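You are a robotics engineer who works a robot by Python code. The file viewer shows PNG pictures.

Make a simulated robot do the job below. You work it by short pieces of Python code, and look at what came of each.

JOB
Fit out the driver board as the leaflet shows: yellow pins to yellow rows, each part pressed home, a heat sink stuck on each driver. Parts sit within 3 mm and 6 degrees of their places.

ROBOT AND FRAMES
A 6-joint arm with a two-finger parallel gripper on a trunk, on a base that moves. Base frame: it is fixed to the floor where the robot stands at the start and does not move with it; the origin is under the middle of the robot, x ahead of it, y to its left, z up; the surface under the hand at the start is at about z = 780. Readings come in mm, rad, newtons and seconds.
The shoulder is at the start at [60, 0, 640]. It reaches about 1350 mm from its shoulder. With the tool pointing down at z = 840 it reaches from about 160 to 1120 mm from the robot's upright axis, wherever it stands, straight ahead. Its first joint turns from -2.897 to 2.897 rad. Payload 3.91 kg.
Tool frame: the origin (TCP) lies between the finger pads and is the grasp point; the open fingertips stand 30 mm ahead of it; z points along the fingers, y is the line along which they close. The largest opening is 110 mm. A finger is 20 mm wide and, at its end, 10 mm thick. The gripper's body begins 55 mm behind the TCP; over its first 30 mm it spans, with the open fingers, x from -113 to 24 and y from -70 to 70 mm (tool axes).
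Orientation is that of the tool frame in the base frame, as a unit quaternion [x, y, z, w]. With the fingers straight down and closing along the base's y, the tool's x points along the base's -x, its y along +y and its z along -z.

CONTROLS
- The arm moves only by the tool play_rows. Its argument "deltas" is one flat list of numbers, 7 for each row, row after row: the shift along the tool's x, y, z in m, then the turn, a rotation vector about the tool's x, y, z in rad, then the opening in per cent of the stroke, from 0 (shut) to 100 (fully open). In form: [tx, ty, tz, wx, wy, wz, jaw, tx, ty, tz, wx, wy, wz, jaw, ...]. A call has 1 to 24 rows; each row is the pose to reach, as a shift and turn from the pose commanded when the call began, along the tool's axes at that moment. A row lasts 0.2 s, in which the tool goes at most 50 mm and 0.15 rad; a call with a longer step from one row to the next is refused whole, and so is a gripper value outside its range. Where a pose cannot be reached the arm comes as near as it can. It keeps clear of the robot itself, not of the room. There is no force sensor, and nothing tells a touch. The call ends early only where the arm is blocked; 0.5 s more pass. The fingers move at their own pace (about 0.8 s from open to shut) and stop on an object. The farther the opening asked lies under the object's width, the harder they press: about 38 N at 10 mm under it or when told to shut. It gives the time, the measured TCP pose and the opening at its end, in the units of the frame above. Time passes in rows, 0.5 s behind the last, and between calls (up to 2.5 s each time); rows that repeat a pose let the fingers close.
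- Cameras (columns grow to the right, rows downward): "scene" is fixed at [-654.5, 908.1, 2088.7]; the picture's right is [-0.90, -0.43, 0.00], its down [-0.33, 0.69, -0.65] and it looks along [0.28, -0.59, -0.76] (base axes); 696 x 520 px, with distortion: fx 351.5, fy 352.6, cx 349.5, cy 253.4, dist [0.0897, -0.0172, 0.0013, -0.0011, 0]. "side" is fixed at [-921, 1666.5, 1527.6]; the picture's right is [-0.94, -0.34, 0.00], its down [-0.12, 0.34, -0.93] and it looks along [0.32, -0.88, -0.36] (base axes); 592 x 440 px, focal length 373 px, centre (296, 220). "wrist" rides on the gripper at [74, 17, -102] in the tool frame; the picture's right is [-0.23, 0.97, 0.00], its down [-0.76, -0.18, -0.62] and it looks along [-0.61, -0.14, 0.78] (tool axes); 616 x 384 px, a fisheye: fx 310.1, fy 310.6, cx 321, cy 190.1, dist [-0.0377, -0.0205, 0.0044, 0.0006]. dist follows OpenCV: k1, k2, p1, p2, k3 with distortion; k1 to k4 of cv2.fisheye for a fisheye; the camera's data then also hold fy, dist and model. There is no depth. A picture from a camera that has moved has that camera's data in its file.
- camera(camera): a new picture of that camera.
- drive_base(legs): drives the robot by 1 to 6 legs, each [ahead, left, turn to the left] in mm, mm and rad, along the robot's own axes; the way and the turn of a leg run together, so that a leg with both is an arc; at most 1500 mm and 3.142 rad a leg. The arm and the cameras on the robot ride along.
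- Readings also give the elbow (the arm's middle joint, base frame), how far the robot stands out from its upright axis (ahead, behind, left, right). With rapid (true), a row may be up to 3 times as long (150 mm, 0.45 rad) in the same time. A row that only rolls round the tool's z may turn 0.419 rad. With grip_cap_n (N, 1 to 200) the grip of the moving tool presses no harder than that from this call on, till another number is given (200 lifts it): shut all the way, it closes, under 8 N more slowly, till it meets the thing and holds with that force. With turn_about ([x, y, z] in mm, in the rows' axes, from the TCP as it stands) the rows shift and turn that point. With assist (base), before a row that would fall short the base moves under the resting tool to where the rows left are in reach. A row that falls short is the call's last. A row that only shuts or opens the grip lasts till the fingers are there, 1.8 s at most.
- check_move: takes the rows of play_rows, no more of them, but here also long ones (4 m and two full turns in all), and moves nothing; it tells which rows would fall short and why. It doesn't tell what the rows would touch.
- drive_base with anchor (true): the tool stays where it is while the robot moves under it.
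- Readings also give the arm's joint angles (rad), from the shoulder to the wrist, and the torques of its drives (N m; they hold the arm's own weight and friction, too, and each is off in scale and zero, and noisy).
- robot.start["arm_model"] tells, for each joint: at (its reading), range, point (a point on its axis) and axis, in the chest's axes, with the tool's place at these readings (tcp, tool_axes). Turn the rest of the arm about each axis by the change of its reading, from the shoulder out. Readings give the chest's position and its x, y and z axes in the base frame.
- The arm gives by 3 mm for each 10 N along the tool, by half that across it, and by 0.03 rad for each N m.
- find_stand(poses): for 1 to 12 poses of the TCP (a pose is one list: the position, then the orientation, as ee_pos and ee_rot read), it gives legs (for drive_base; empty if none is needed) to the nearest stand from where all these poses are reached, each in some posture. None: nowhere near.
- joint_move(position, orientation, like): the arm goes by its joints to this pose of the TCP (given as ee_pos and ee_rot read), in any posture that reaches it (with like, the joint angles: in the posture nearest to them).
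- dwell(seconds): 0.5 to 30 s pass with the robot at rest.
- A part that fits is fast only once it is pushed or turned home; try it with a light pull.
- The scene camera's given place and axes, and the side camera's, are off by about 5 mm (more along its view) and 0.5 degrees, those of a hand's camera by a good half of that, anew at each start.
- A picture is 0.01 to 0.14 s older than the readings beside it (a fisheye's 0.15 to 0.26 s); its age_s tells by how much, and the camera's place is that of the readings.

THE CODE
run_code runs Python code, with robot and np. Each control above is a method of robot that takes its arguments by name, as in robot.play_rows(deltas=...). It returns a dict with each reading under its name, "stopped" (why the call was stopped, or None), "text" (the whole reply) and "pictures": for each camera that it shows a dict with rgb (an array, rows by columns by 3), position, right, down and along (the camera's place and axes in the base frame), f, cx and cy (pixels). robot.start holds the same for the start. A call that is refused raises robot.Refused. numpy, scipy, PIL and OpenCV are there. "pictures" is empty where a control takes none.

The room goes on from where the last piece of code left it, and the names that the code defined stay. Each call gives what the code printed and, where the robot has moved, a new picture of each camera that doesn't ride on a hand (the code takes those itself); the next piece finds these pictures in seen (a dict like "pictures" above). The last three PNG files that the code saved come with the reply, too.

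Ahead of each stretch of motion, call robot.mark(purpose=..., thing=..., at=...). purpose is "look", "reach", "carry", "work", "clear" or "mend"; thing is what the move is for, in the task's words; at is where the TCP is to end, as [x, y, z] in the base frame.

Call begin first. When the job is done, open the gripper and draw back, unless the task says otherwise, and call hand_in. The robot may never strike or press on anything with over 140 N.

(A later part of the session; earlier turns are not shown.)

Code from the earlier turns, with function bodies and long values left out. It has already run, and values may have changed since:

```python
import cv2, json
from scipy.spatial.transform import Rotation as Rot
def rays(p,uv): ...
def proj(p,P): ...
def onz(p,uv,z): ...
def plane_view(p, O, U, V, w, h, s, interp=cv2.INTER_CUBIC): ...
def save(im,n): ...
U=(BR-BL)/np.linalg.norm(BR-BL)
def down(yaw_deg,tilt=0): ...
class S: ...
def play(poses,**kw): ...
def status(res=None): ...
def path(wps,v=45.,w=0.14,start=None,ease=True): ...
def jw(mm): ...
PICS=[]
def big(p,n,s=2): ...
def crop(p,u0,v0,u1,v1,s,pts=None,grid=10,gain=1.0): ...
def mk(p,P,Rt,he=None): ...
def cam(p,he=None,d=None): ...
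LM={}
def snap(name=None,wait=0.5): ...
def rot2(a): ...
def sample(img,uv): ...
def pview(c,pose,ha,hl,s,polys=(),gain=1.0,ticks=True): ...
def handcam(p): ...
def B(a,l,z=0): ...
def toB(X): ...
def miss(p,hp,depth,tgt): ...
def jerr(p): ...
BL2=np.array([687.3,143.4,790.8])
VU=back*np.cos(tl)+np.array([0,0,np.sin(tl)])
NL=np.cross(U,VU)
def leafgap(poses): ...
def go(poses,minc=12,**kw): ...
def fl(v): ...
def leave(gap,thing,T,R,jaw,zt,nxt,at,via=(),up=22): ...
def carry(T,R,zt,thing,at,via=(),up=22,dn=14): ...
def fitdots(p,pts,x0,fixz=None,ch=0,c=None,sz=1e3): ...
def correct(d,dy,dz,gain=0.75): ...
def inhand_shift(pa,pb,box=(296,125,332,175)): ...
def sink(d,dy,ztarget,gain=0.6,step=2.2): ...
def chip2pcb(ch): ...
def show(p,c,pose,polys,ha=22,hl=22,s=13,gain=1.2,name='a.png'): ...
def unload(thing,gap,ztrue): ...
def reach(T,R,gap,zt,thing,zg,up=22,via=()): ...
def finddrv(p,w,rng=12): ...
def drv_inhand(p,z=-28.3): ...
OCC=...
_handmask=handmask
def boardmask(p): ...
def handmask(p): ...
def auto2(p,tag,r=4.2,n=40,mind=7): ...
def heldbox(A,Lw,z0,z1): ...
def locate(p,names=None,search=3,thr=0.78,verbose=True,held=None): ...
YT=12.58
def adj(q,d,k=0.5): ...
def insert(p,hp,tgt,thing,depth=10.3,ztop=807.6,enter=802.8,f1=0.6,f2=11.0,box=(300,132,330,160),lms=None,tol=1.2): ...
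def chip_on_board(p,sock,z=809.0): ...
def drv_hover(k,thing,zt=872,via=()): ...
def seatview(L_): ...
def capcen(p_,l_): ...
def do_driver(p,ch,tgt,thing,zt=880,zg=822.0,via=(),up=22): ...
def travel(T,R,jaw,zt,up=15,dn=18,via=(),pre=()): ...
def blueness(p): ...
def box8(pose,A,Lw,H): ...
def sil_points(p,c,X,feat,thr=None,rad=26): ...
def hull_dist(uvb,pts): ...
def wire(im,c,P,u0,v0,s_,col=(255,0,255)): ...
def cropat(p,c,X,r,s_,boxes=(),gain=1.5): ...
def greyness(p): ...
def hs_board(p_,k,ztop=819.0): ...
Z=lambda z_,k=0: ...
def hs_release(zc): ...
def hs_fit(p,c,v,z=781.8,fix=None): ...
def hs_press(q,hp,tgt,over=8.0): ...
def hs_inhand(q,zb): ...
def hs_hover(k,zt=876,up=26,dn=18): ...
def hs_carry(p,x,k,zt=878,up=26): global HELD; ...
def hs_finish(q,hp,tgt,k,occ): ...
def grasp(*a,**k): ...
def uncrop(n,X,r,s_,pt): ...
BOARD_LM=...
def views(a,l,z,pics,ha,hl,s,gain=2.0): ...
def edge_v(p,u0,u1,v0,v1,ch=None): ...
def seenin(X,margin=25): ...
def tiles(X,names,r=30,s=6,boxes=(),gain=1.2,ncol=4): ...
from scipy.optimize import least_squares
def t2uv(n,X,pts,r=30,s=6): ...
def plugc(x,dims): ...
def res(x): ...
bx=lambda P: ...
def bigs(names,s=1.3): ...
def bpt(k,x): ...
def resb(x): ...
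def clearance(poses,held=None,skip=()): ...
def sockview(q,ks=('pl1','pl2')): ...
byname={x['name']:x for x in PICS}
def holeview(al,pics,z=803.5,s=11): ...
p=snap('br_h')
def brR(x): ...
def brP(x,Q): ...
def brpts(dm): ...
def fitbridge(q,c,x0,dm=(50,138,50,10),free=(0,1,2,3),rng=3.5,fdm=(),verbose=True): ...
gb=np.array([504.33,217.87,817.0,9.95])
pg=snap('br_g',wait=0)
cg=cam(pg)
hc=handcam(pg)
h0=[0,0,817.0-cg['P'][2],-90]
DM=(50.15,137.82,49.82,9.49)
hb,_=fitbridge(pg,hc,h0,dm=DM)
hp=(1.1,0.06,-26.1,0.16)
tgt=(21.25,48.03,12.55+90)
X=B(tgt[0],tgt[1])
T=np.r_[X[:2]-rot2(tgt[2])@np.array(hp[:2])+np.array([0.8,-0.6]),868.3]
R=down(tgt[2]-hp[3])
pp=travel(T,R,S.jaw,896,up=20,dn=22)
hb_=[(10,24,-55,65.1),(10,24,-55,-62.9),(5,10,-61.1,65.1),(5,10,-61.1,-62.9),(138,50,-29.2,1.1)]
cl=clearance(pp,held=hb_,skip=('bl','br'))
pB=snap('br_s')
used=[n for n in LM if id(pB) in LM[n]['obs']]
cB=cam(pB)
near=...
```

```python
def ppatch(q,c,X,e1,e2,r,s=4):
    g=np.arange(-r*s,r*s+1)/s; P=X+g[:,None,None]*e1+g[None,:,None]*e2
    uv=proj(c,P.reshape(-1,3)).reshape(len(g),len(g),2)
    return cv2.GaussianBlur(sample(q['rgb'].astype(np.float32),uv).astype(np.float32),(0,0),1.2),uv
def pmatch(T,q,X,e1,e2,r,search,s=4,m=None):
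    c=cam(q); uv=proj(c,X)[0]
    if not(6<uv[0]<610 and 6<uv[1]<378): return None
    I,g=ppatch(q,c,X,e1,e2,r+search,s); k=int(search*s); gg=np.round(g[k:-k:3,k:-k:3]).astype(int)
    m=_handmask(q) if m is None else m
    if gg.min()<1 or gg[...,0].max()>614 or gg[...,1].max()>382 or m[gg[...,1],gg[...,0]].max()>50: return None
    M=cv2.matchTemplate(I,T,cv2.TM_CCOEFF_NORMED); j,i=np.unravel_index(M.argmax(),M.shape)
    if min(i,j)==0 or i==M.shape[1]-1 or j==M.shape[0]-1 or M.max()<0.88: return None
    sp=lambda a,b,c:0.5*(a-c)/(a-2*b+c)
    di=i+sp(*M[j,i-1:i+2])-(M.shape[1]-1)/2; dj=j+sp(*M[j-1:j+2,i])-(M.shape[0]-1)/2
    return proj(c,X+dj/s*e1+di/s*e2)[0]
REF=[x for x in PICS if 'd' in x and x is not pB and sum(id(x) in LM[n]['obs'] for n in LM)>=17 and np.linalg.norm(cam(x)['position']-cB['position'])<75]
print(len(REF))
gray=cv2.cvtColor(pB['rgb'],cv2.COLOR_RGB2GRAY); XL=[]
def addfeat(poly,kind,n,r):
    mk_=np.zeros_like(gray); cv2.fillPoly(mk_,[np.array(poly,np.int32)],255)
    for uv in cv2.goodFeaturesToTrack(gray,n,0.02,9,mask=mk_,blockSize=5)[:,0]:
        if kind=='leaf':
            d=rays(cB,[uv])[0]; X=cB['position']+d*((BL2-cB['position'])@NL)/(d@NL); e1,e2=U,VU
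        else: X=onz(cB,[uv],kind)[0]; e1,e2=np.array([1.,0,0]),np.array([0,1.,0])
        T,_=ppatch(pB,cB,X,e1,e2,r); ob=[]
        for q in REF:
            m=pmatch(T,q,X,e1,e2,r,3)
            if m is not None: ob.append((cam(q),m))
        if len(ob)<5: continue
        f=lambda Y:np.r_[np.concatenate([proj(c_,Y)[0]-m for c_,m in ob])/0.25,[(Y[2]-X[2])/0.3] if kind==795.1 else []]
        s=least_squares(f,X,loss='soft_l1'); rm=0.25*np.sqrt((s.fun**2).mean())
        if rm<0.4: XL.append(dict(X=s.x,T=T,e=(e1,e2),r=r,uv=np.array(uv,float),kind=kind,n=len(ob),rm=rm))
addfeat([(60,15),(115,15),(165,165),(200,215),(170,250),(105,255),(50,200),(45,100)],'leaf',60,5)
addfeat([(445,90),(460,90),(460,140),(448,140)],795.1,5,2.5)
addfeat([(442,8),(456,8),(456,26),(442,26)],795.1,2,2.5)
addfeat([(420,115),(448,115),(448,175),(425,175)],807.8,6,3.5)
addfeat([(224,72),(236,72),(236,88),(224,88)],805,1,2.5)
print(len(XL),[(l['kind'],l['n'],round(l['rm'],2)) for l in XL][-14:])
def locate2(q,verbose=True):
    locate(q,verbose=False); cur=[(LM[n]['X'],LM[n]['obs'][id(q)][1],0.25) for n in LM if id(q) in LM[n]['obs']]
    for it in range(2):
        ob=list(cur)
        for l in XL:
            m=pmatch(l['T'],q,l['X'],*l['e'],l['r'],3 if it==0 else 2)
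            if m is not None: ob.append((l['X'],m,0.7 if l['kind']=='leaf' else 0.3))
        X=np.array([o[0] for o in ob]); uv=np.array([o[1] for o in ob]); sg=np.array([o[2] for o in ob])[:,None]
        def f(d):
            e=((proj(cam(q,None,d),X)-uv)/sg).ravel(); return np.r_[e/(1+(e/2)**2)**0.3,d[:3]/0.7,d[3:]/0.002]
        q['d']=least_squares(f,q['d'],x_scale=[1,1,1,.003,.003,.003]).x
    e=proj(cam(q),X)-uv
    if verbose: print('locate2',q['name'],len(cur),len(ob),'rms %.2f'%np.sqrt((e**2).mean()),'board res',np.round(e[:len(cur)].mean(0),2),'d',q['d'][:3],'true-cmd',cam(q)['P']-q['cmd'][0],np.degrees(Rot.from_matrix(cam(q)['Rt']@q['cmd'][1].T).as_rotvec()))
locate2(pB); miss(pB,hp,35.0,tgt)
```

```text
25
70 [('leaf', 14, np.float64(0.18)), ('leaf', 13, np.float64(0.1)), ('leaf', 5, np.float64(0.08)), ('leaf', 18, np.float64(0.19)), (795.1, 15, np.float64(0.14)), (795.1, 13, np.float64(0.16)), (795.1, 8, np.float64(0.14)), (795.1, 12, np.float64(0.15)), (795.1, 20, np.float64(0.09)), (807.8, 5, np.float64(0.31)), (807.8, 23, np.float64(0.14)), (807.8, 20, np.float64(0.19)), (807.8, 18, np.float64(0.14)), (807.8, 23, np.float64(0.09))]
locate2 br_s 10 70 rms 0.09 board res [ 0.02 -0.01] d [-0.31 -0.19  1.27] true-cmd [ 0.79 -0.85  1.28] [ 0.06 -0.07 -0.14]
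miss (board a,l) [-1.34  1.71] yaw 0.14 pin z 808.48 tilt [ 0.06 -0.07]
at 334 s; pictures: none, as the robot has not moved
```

```python
hp=(1.1,0.07,-26.0,0.17)
d,dy,z=miss(pB,hp,35.0,tgt)
robot.mark(purpose='work',thing='fan bridge',at=fl(np.r_[S.p[:2]+d,858.3]))
correct(adj(pB,d,0.3),dy*0.7,-2.6,gain=1)
q=snap('br_c'); locate2(q); d,dy,z=miss(q,hp,35.0,tgt); status()
fitbridge(q,handcam(q),hb[:4],dm=DM)
```

```text
miss (board a,l) [-1.33  1.71] yaw 0.13 pin z 808.58 tilt [ 0.06 -0.07]
locate2 br_c 11 71 rms 0.09 board res [-0.   -0.03] d [-0.89 -0.1  -0.24] true-cmd [-0.49 -0.39  1.98] [ 0.07 -0.04 -0.21]
miss (board a,l) [ 0.93 -0.42] yaw 0.11 pin z 806.68 tilt [ 0.07 -0.04]
t 335.4 pos [611.3, 0.3, 868.3] err [ 1.01 -0.62  2.6 ] roterr(deg) [ 0.11 -0.23 -0.14] gap 49.1 q [0.0, -0.042, 0.0, 1.991, 0.002, 1.189, -1.785] tq [-1.62, -24.55, 0.69, -20.98, 0.35, -0.13, -0.16]
bridge br_c 72 rms 0.22 [  1.1    0.08 -25.93 -89.83   0.     0.  ] [ 50.15 137.82  49.82   9.49]
at 335 s; pictures: scene, side
```

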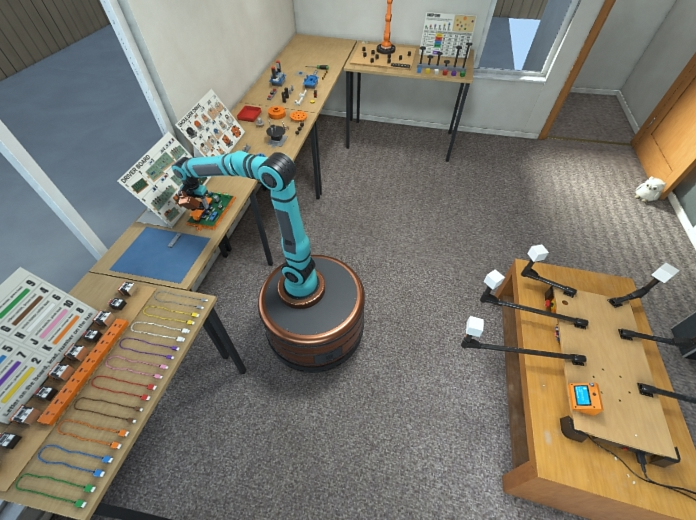

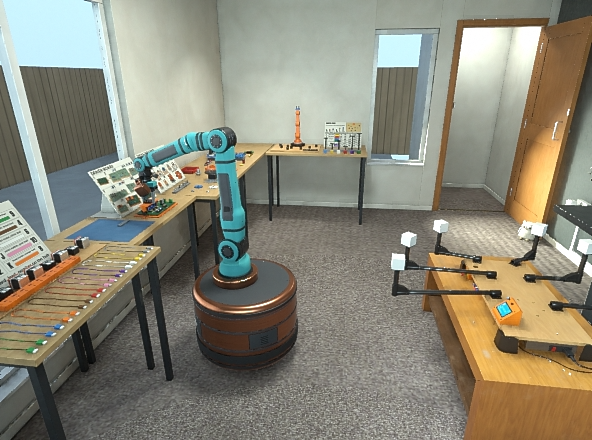

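```python
sink(adj(q,d,0.2),dy*0.6,858.4,gain=1,step=1.9)
q=snap('br_i'); locate2(q); d,dy,z=miss(q,hp,35.0,tgt); status(); print('TCP z',cam(q)['P'][2])
fitbridge(q,handcam(q),hb[:4],dm=DM); fitbridge(q,handcam(q),hb[:4],dm=DM,free=(0,1,2,3,4,5))
big(q,'a.png')
```

```text
locate2 br_i 9 66 rms 0.10 board res [ 0.02 -0.  ] d [-0.02  0.17  0.89] true-cmd [-1.   -0.45  0.71] [ 0.16 -0.73 -0.19]
miss (board a,l) [-0.18  0.08] yaw 0.02 pin z 798.12 tilt [ 0.16 -0.73]
t 337.1 pos [609.9, -0.5, 858.0] err [-1.34 -1.13 -0.4 ] roterr(deg) [ 0.16 -0.72 -0.2 ] gap 49.1 q [0.002, -0.04, 0.0, 2.007, 0.003, 1.161, -1.789] tq [-2.66, -23.3, 0.56, -19.14, 0.7, 0.33, -0.08]
TCP z 859.1119876077001
bridge br_i 76 rms 0.20 [  1.09   0.08 -25.93 -89.84   0.     0.  ] [ 50.15 137.82  49.82   9.49]
bridge br_i 76 rms 0.12 [  1.03   0.02 -25.79 -89.83  -0.07   0.98] [ 50.15 137.82  49.82   9.49]
at 337 s; pictures: scene, side, a.png
```

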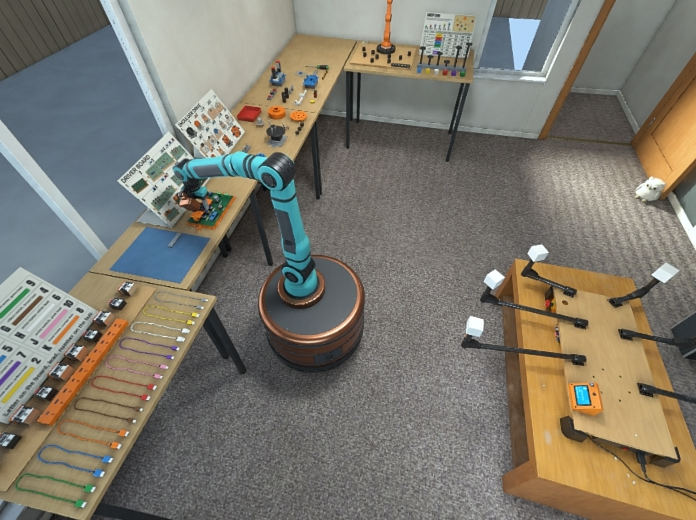

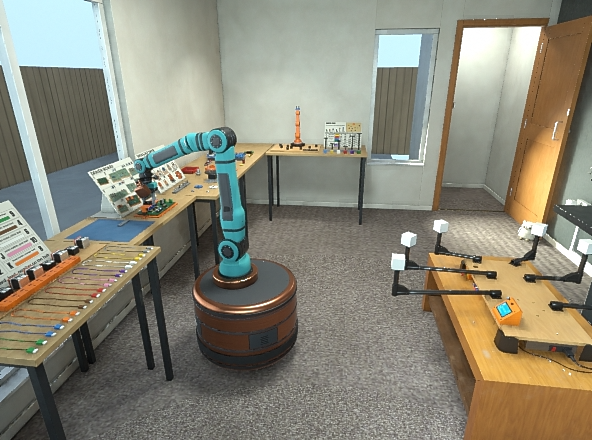

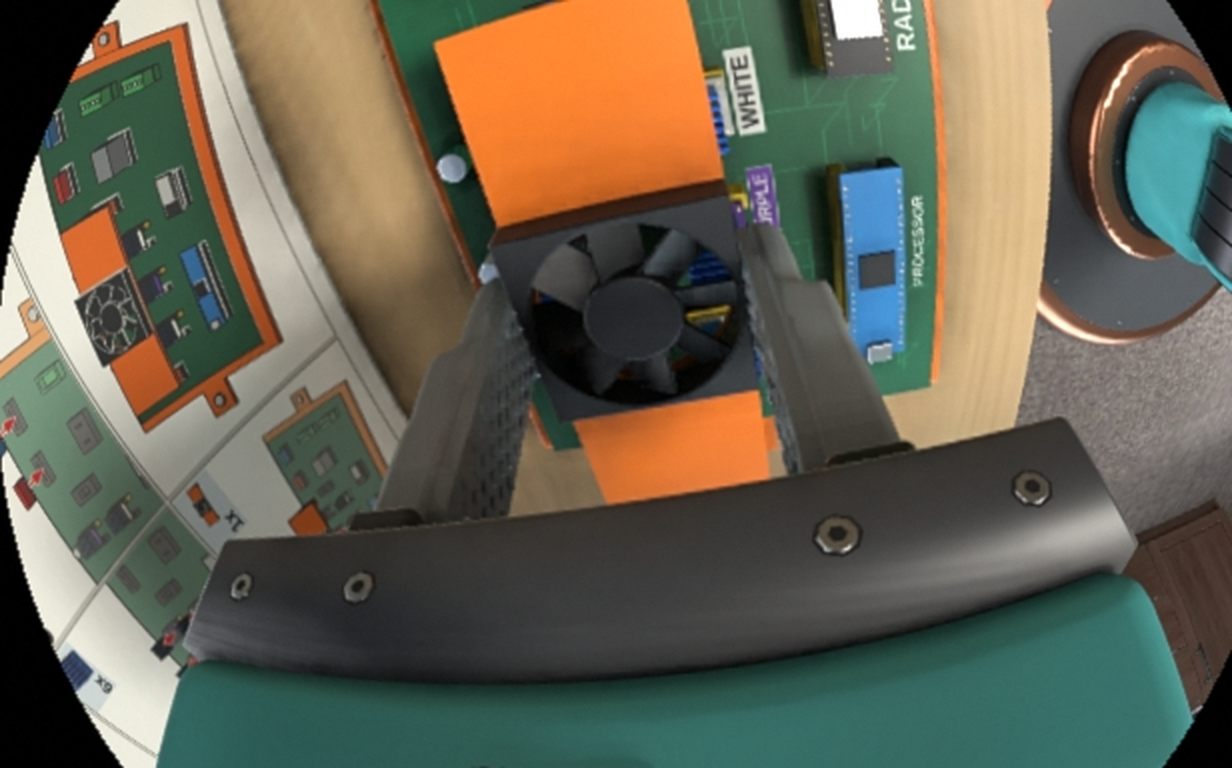

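```python
sink(d,0,846.5,gain=0.,step=3.0)
q=snap('br_p'); locate2(q); d,dy,z=miss(q,hp,35.0,tgt); status(); print('TCP z',cam(q)['P'][2])
fitbridge(q,handcam(q),hb[:4],dm=DM); fitbridge(q,handcam(q),hb[:4],dm=DM,free=(0,1,2,3,4,5))
xw,_=fitbridge(q,cam(q),[*B(21.25,48.03)[:2],832.5,12.55],dm=DM); print(toB(xw[:3]))
big(q,'a.png')
```

```text
locate2 br_p 10 67 rms 0.10 board res [ 0.02 -0.01] d [-0.07  0.11  0.87] true-cmd [-0.98 -0.51 12.59] [ 0.21 -0.7  -0.18]
miss (board a,l) [-0.17  0.08] yaw 0.01 pin z 798.09 tilt [ 0.21 -0.7 ]
t 338.6 pos [610.0, -0.5, 858.0] err [-1.24 -1.13 11.5 ] roterr(deg) [ 0.32 -0.7  -0.2 ] gap 49.1 q [0.002, -0.035, 0.0, 2.004, 0.003, 1.161, -1.791] tq [-1.44, -6.01, 0.41, -5.29, 0.01, -0.71, -0.09]
TCP z 859.0897796573114
bridge br_p 74 rms 0.20 [  1.09   0.09 -25.91 -89.83   0.     0.  ] [ 50.15 137.82  49.82   9.49]
bridge br_p 76 rms 0.12 [  1.02   0.03 -25.77 -89.82  -0.05   0.96] [ 50.15 137.82  49.82   9.49]
bridge br_p 76 rms 0.13 [610.31   1.22 833.29  12.54   0.     0.  ] [ 50.15 137.82  49.82   9.49]
[ 20.99  47.85 833.29]
at 339 s; pictures: scene, side, a.png
```

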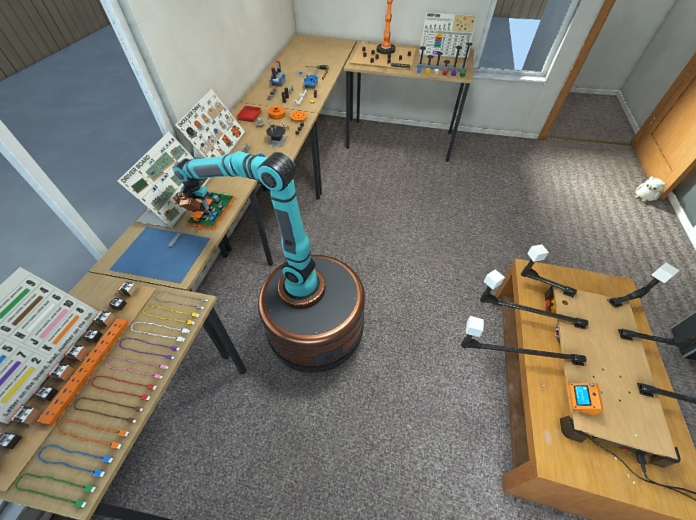

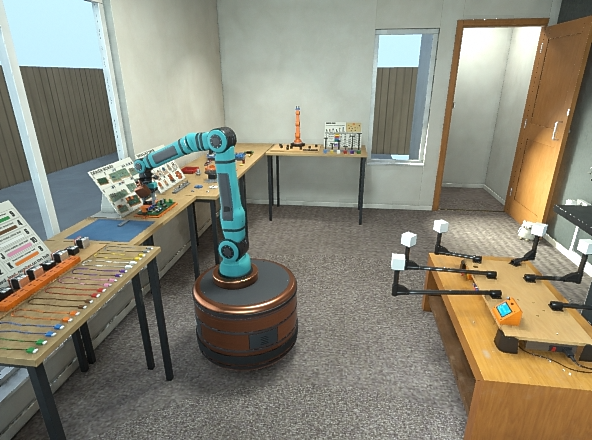

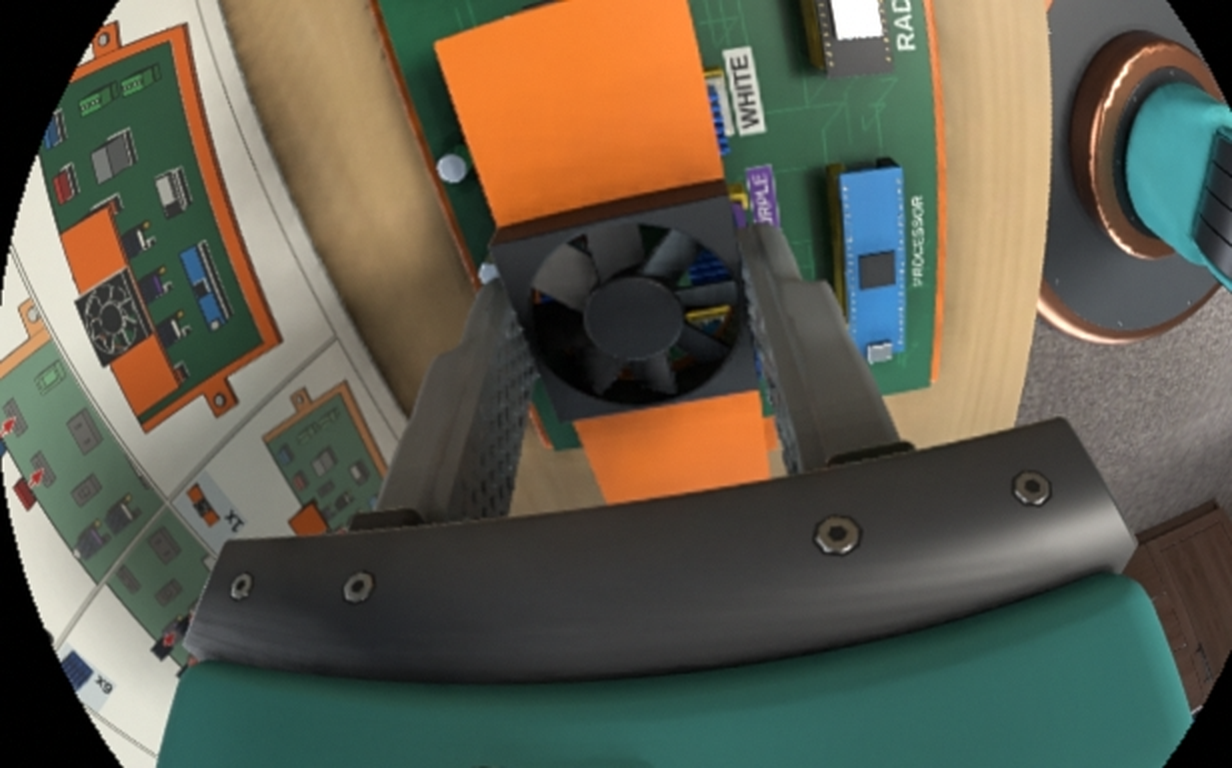

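```python
robot.mark(purpose='work',thing='fan bridge',at=fl(np.r_[S.p[:2],859.1]))
P=S.p.copy(); play([(np.r_[P[:2],z_],S.R,S.jaw) for z_ in (852,857,859.5,861.2)])
q=snap('br_pull'); locate2(q); d,dy,z=miss(q,hp,35.0,tgt); status(); print('TCP z',cam(q)['P'][2])
fitbridge(q,handcam(q),hb[:4],dm=DM)
xw,_=fitbridge(q,cam(q),[*B(21.25,48.03)[:2],832.5,12.55],dm=DM); print(toB(xw[:3]))
```

```text
locate2 br_pull 10 68 rms 0.10 board res [0.01 0.  ] d [-0.33 -0.39 -0.56] true-cmd [-1.25 -0.18  0.89] [ 0.12 -0.57 -0.17]
miss (board a,l) [ 0.19 -0.23] yaw 0.01 pin z 801.09 tilt [ 0.12 -0.57]
t 340.2 pos [610.4, 0.5, 863.0] err [-0.84 -0.13  1.8 ] roterr(deg) [ 0.14 -0.55 -0.2 ] gap 49.1 q [0.0, -0.042, 0.0, 2.002, 0.002, 1.168, -1.789] tq [-1.61, -26.41, 0.71, -19.08, 0.37, 1.37, -0.16]
TCP z 862.0922838908107
bridge br_pull 74 rms 0.18 [  1.11   0.04 -25.91 -89.85   0.     0.  ] [ 50.15 137.82  49.82   9.49]
bridge br_pull 74 rms 0.11 [610.01   1.54 836.27  12.55   0.     0.  ] [ 50.15 137.82  49.82   9.49]
[ 20.76  48.23 836.27]
at 340 s; pictures: scene, side
```

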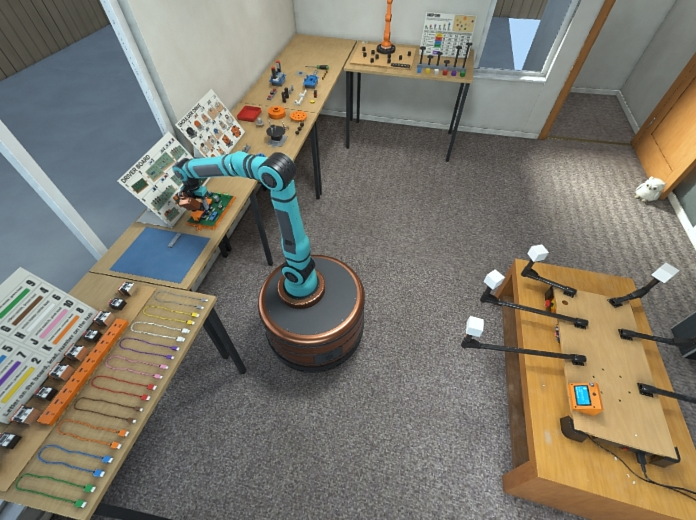

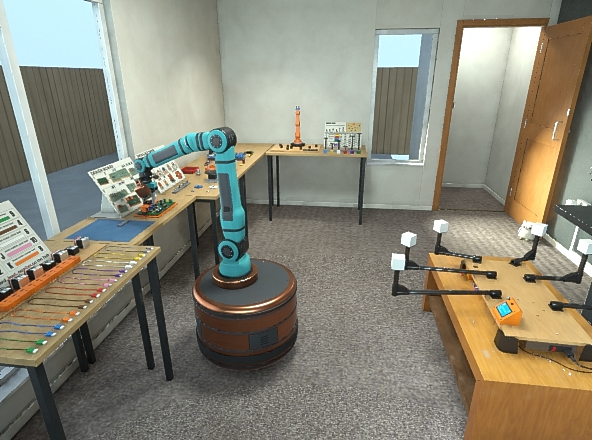

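```python
for i,x in enumerate(PICS):
    if x['name'].startswith(('nano_i','nano_p','br_','hs_p','hs_l','hs_back')) and 'd' in x:
        print(i,x['name'],'cmd z %.2f true %.2f diff %.2f'%(x['cmd'][0][2],cam(x)['P'][2],cam(x)['P'][2]-x['cmd'][0][2]))
# leaflet, step 9 and step 8, from the best pictures
def leafview(q,u0,v0,w,h,s):
    return plane_view(cam(q),BL2+U*u0+VU*(v0+h),U,-VU,w,h,s)
print(U,VU,[x['name'] for x in PICS[:8]])
save(np.hstack([leafview(byname[n],0,0,170,130,4) for n in ('fr_h','fr_g')]),'a.png')
```

```text
18 nano_i cmd z 835.50 true 838.81 diff 3.31
19 nano_i2 cmd z 830.50 true 836.76 diff 6.26
20 nano_i3 cmd z 825.50 true 834.45 diff 8.95
21 nano_i4 cmd z 822.50 true 834.78 diff 12.28
22 nano_pull cmd z 835.40 true 834.46 diff -0.94
67 hs_pull cmd z 843.78 true 844.34 diff 0.55
69 hs_l cmd z 840.50 true 842.29 diff 1.79
70 hs_p cmd z 832.00 true 842.33 diff 10.33
71 hs_p2 cmd z 832.00 true 842.34 diff 10.34
75 hs_back cmd z 842.50 true 842.13 diff -0.37
128 br_s cmd z 868.30 true 869.58 diff 1.28
129 br_c cmd z 865.70 true 867.68 diff 1.98
130 br_i cmd z 858.40 true 859.11 diff 0.71
131 br_p cmd z 846.50 true 859.09 diff 12.59
132 br_pull cmd z 861.20 true 862.09 diff 0.89
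[ 0.21 -0.98  0.  ] [0.5  0.11 0.86] ['start', 'leaf1', 'leaf2', 'leaf3', 'board1', 'board1b', 'mat1', 'mat2']
at 340 s; pictures: a.png
```

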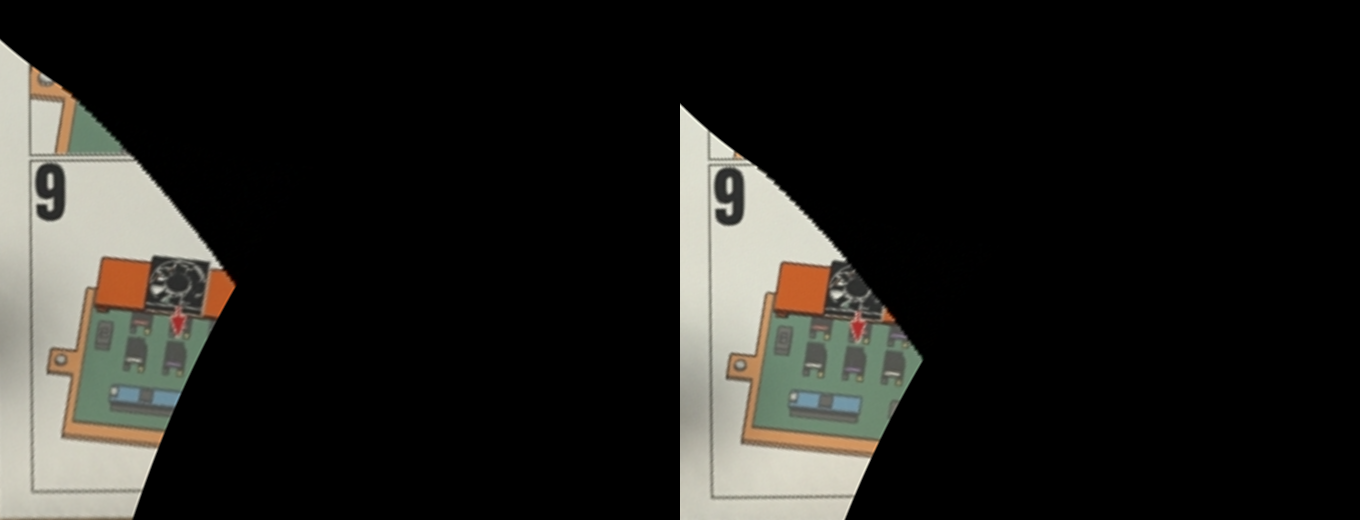

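```python
q=PICS[128]
d_=rays(cam(q),[np.array([64.,151.])])[0]; Xf=cam(q)['position']+d_*((BL2-cam(q)['position'])@NL)/(d_@NL); uf,vf=(Xf-BL2)@U,(Xf-BL2)@VU; print(uf,vf)
L=[l for l in seenin(Xf,margin=45)]; print([(l[1],l[0],l[2],l[3]) for l in L[:14]])
byname={x['name']:x for x in PICS}
names=[l[1] for l in L[:3]]+['br_s','br_p','leaf2']
ims=[plane_view(cam(byname[n]),Xf-U*20+VU*20,U,-VU,40,40,10) for n in names]
ims=[(255*(im/255.)**0.7).astype(np.uint8) for im in ims]
ps=np.r_[B(21.0,48.0,842.5),YT]
real=pview(cam(byname['br_p']),ps,40,40,5,gain=2.0,ticks=False); real2=pview(cam(byname['br_h']),np.r_[504.33,217.87,826.5,9.95],40,40,5,gain=2.0,ticks=False)
save(np.vstack([np.hstack(ims[:4]),np.hstack(ims[4:]+[real,real2])]),'a.png')
```

```text
168.37398609463486 72.22125256231644
[('hs_R2_p', 165, 47, 161), ('red driver_i', 166, 48, 166), ('red driver_s', 168, 53, 165), ('hs_R2_s', 170, 54, 160), ('purple driver_p', 171, 77, 225), ('purple driver_i', 173, 80, 220), ('purple driver_s', 174, 87, 216), ('hs_Pu2_p', 175, 82, 214), ('purple driver_c', 175, 83, 216), ('hs_Pu2_s', 177, 88, 212), ('br_i', 193, 53, 157), ('br_p', 193, 53, 157), ('br_pull', 194, 55, 154), ('br_c', 197, 58, 150)]
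at 340 s; pictures: a.png
```

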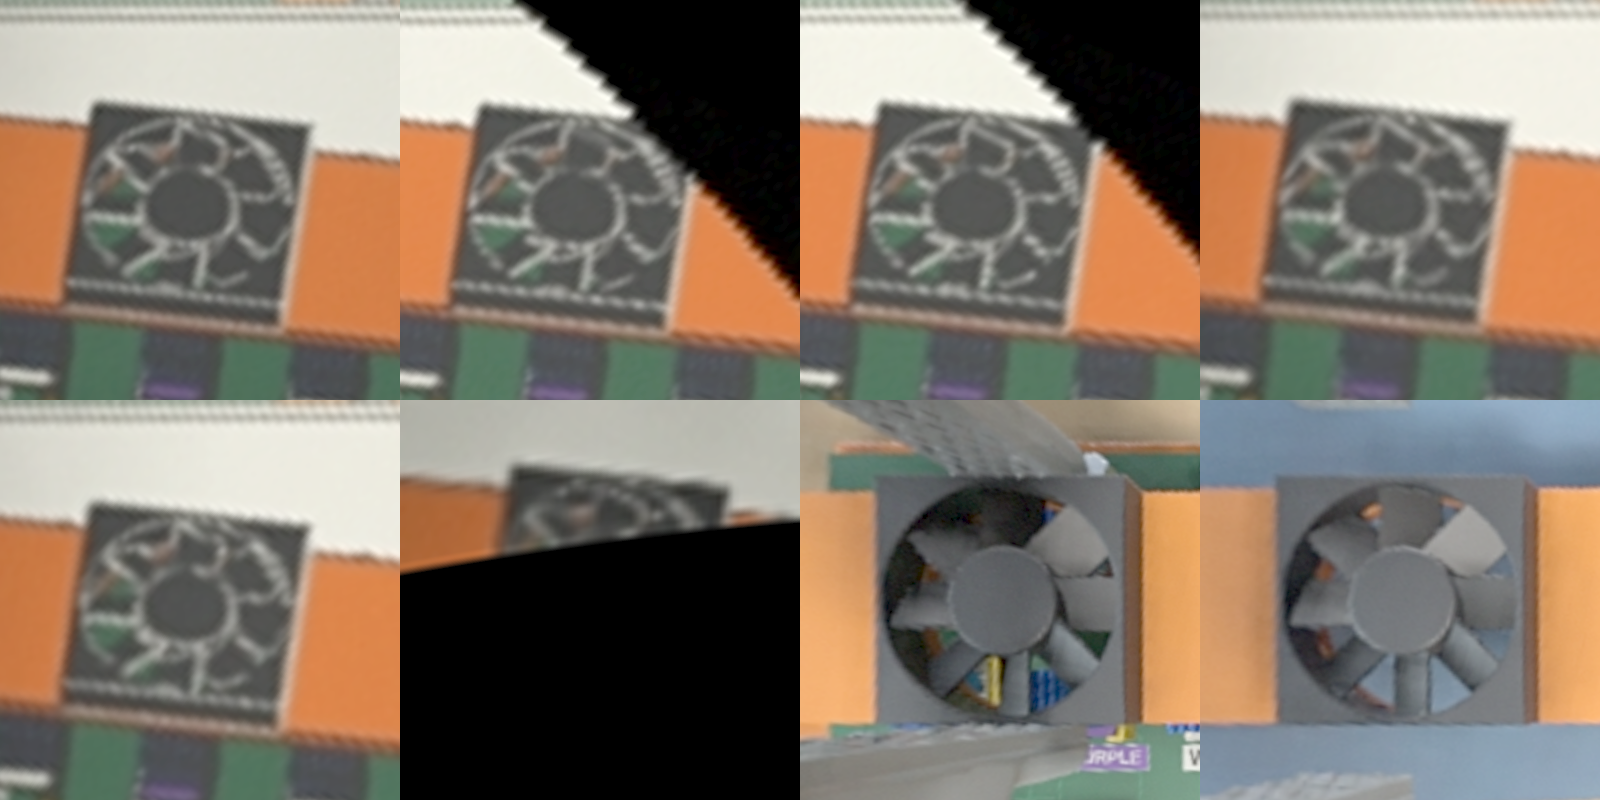

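```python
robot.mark(purpose='mend',thing='fan bridge',at=fl(np.r_[S.p[:2],859.1]))
sink(np.zeros(2),0,843.0,gain=0.,step=3.1)
q=snap('br_p2'); locate2(q); d,dy,z=miss(q,hp,35.0,tgt); status(); print('TCP z',cam(q)['P'][2])
fitbridge(q,handcam(q),hb[:4],dm=DM)
xw,_=fitbridge(q,cam(q),[*B(21.25,48.03)[:2],832.5,12.55],dm=DM); print(toB(xw[:3]))
xw,_=fitbridge(q,cam(q),[*B(21.25,48.03)[:2],832.5,12.55],dm=DM,free=(0,1,2,3,4,5))
```

```text
locate2 br_p2 10 66 rms 0.09 board res [ 0.02 -0.03] d [-0.62 -0.2  -0.35] true-cmd [-1.21 -0.21 15.85] [ 0.1  -0.5  -0.16]
miss (board a,l) [ 0.23 -0.18] yaw -0.00 pin z 797.85 tilt [ 0.1 -0.5]
t 342.2 pos [611.4, -0.4, 858.4] err [ 0.16 -1.03 15.4 ] roterr(deg) [ 0.21 -0.47 -0.2 ] gap 49.1 q [0.0, -0.035, 0.0, 2.004, 0.002, 1.162, -1.787] tq [-2.28, -0.81, 0.39, 0.85, 0.72, -0.03, -0.18]
TCP z 858.8477763628607
bridge br_p2 75 rms 0.16 [  1.08   0.07 -25.79 -89.85   0.     0.  ] [ 50.15 137.82  49.82   9.49]
bridge br_p2 75 rms 0.11 [610.     1.48 833.12  12.54   0.     0.  ] [ 50.15 137.82  49.82   9.49]
[ 20.74  48.16 833.12]
bridge br_p2 76 rms 0.10 [610.01   1.46 833.15  12.56  -0.     0.14] [ 50.15 137.82  49.82   9.49]
at 342 s; pictures: scene, side
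```

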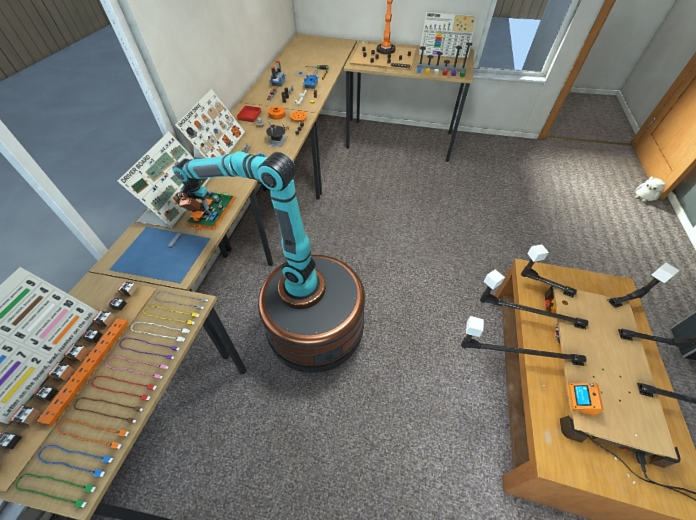

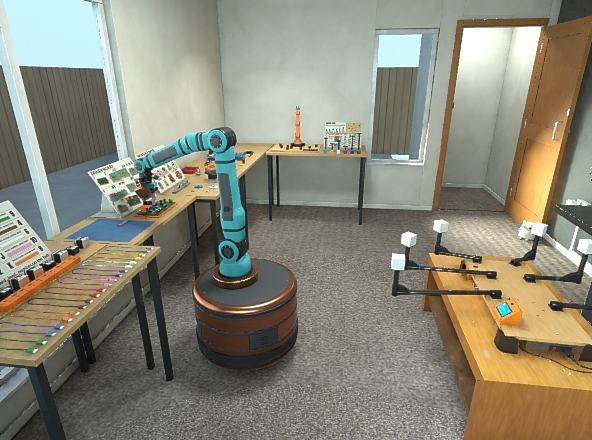

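```python
print(robot.start['ee_pos'],robot.start['ee_rot'])
OCC['bridge']=[21.0,48.05,52,140,38.5]; OCC['fan']=[21.0,48.05,52,52,48]
KEY={'nano_l':B(-44,90,808),'nano_r':B(-44,45,808),'radio':B(-43,-5,810),'legL':B(9,112,805),'legR':B(9,-16,805),'hs0':B(-3,82,815),'hs1':B(-3,48,815),'hs2':B(-3,14,815),'f10':B(48,-47,812),'f15':B(48,-86,812),'relay':B(-6,-49,815),'pl1':B(0,-93,812),'pl2':B(-42,-93,812)}
mo=_handmask(byname['board1']); print(byname['board1']['gap'])
res_=[]
for a in range(-160,-59,10):
    for l in range(-30,50,5):
        for z in (910,925,940,960):
            c_=mk(byname['board1'],B(a,l,z),down(YT)); uv=np.round(proj(c_,np.array(list(KEY.values())))).astype(int)
            ok=[(8<v<376 and 8<u<608 and mo[v-4:v+5,u-4:u+5].max()<50) for u,v in uv]
            res_.append((-sum(ok),round(np.linalg.norm(c_['position']-B(0,10,810))),a,l,z,[k for k,o in zip(KEY,ok) if not o]))
for r_ in sorted(res_)[:10]: print(r_)
```

```text
[668.4, 7.3, 1055.6] [-0.001, 1.0, 0.0, 0.0]
110.0
(np.int64(-13), 306, -110, 15, 960, [])
(np.int64(-13), 318, -130, 10, 960, [])
(np.int64(-13), 318, -130, 15, 960, [])
(np.int64(-13), 324, -140, 5, 960, [])
(np.int64(-13), 324, -140, 10, 960, [])
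(np.int64(-13), 325, -140, 15, 960, [])
(np.int64(-13), 325, -140, 20, 960, [])
(np.int64(-12), 258, -70, 40, 925, ['pl1'])
(np.int64(-12), 264, -60, 30, 940, ['pl1'])
(np.int64(-12), 269, -70, 30, 940, ['pl1'])
at 342 s; pictures: none, as the robot has not moved
```

```python
Tf=B(-110,15,960)
robot.mark(purpose='clear',thing='fan bridge',at=fl(Tf))
P=S.p.copy(); R=S.R.copy(); z1=856.8
play([(np.r_[P[:2],850],R,S.jaw),(np.r_[P[:2],z1],R,S.jaw),(np.r_[P[:2],z1],R,jw(64))])
pp=path([(np.r_[P[:2],897],R,jw(64),30),(Tf,down(YT),100.)])
print(leafgap(pp),clearance(pp[1:],skip=('fan','bridge')),np.array([x[0] for x in pp]).round(1)[:4])
go(pp)
pE=snap('end'); status(); pE['held']=[]; locate(pE)
big(pE,'a.png')
uv=proj(cam(pE),B(0,10,810))[0]; print(uv)
save(crop(pE,160,20,480,230,4,grid=0),'b.png')
```

```text
84.05447784688062 (np.float64(4.2), 'dn1', array([611.,   1., 857.])) [[611.2   0.6 868.7]
 [609.6  -0.2 893.3]
 [600.4  -4.7 902.6]
 [589.7  -9.9 908.1]]
t 346.9 pos [490.4, -60.3, 959.8] err [ 1.07 -1.52 -0.2 ] roterr(deg) [ 0.    0.   -0.06] gap 108.5 q [0.138, -0.272, 0.0, 2.03, -0.002, 1.381, -0.356] tq [-1.62, -9.93, 0.43, -21.24, 0.34, -0.29, -0.17]
locate end 27 rms 0.26 [('b34', [0.1, 0.5]), ('c9', [-0.5, 0.1]), ('c13', [0.6, -0.5]), ('d8', [0.7, -0.3])] d [-0.7   0.24  0.38] true-cmd [ 0.33 -0.2   0.35] [-0.   -0.03 -0.1 ]
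[338.03 177.53]
at 347 s; pictures: scene, side, a.png, b.png
```

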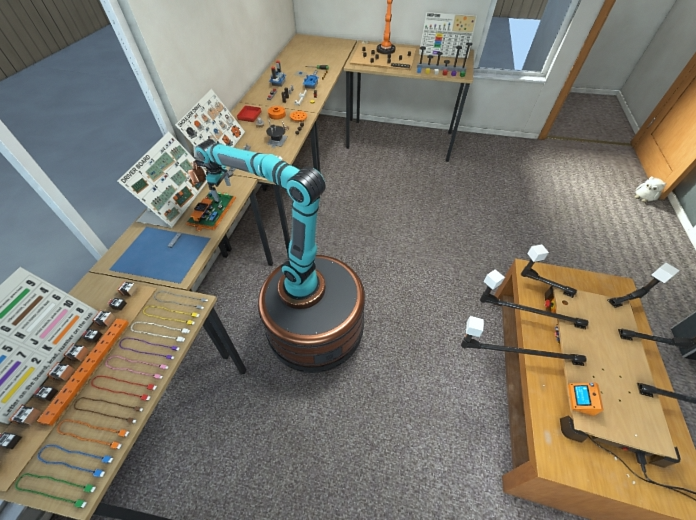

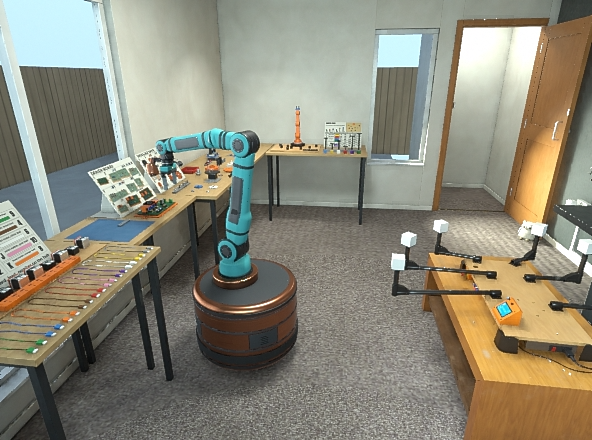

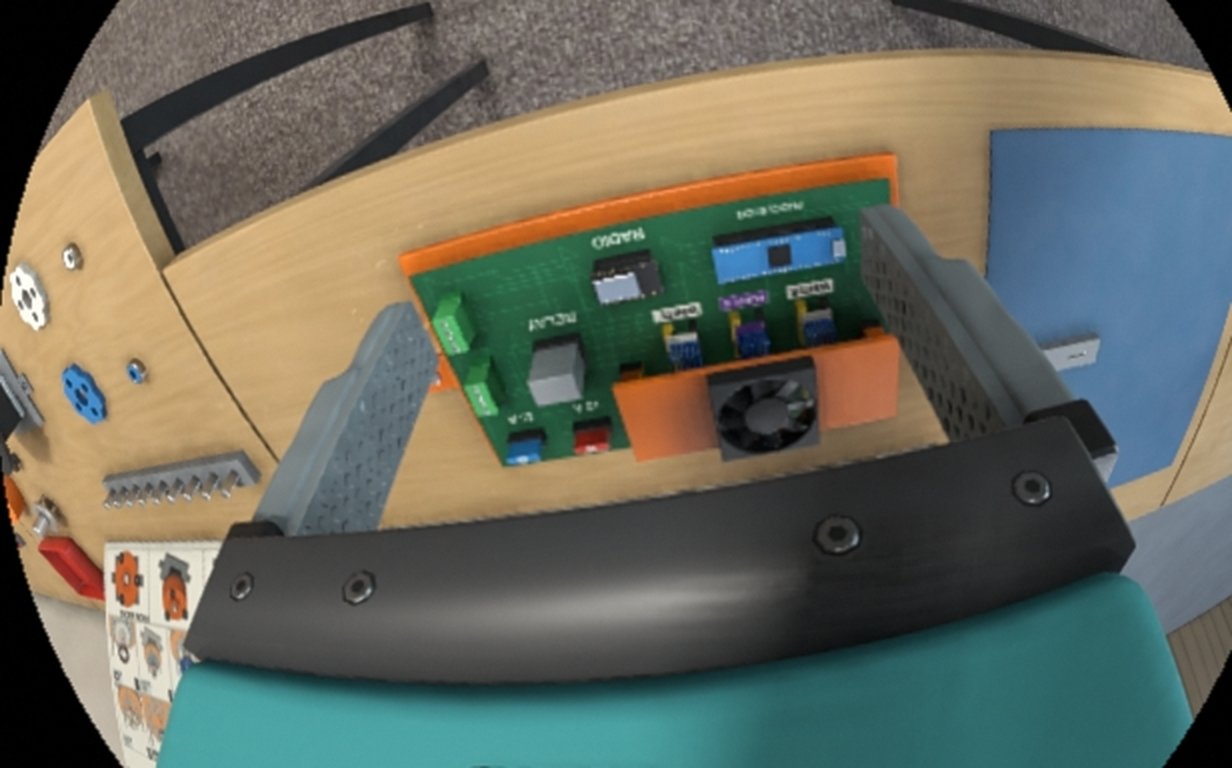

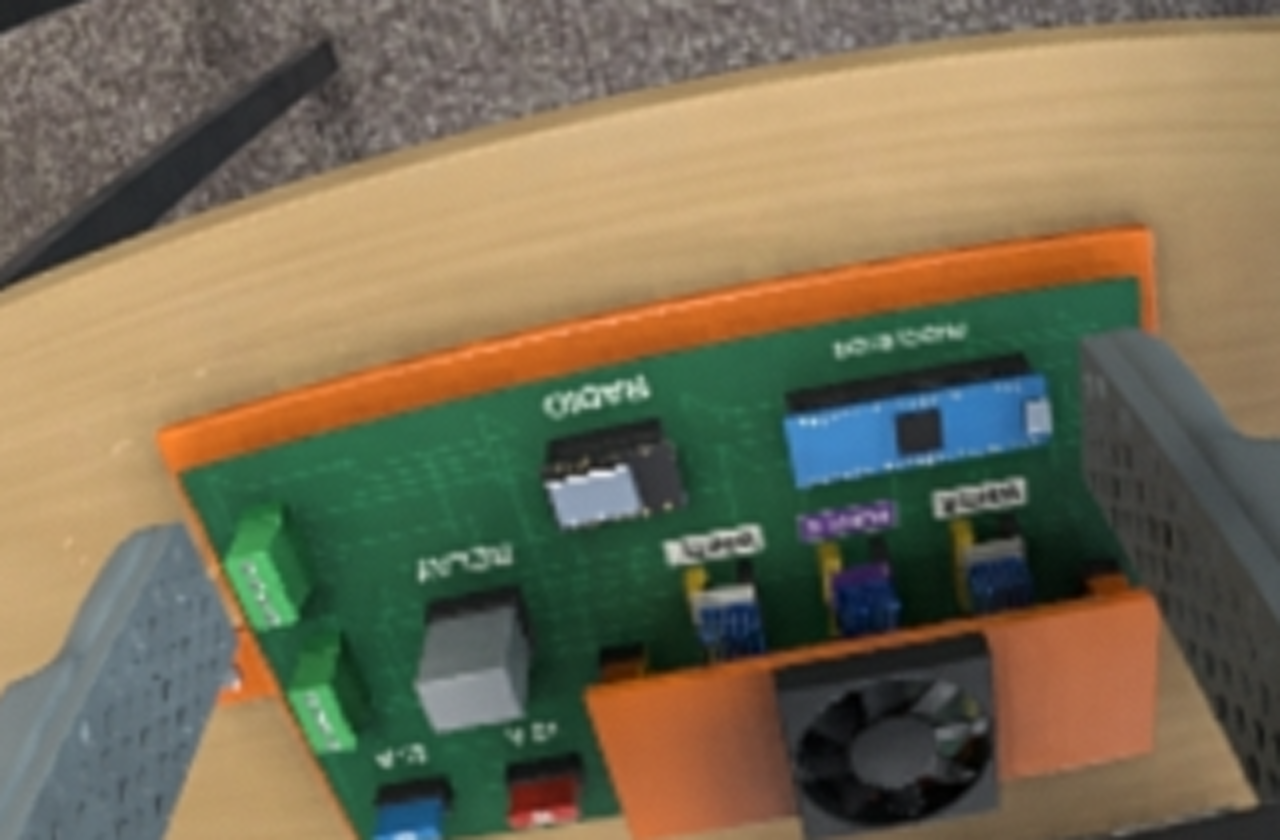

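```python
cE=cam(pE)
xw,_=fitbridge(pE,cE,[*B(21.25,48.03)[:2],833.1,12.55],dm=DM,free=(0,1,3)); print('bridge',toB(xw[:3]))
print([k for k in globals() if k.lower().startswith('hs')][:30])
pz=lambda a,l,z:np.r_[B(a,l,z),YT]
boxes=[box8(pz(47.95,-86.5,803.5),5,19,12.3),box8(pz(47.7,-46.7,803.5),5,19,12.3),box8(pz(-6.4,-49.1,803.8),15.5,22.5,25),box8(pz(-0.2,-93.2,803.6),20.8,11.7,14.5),box8(pz(-42.2,-93.3,803.6),20.8,11.7,14.5),
 box8(pz(21.2,48.05,830),50,138,3),box8(pz(21.5,-15.95,803.7),24,10,0),box8(pz(21.0,112,803.7),24,10,0)]+[box8(pz(1.1,l_,808.5),13,13,11.6) for l_ in (81.7,47.8,13.9)]
u0,v0,s_=205,85,6
im=crop(pE,u0,v0,465,240,s_,grid=0,gain=1.4)
save(im[::-1,::-1].copy(),'a.png')
for b in boxes: wire(im,cE,b,u0,v0,s_)
save(im[::-1,::-1].copy(),'b.png')
s0=robot.start['pictures']['scene']['rgb']; s1=seen['scene']['rgb']
save(np.hstack([cv2.resize(x[30:420,0:330],None,fx=2.2,fy=2.2,interpolation=cv2.INTER_CUBIC) for x in (s0,s1)]),'c.png')
```

```text
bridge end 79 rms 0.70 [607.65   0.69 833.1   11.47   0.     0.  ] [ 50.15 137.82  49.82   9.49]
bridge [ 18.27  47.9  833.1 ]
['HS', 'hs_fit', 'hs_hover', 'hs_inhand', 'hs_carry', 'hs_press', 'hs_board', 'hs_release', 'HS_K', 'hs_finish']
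at 347 s; pictures: a.png, b.png, c.png
```

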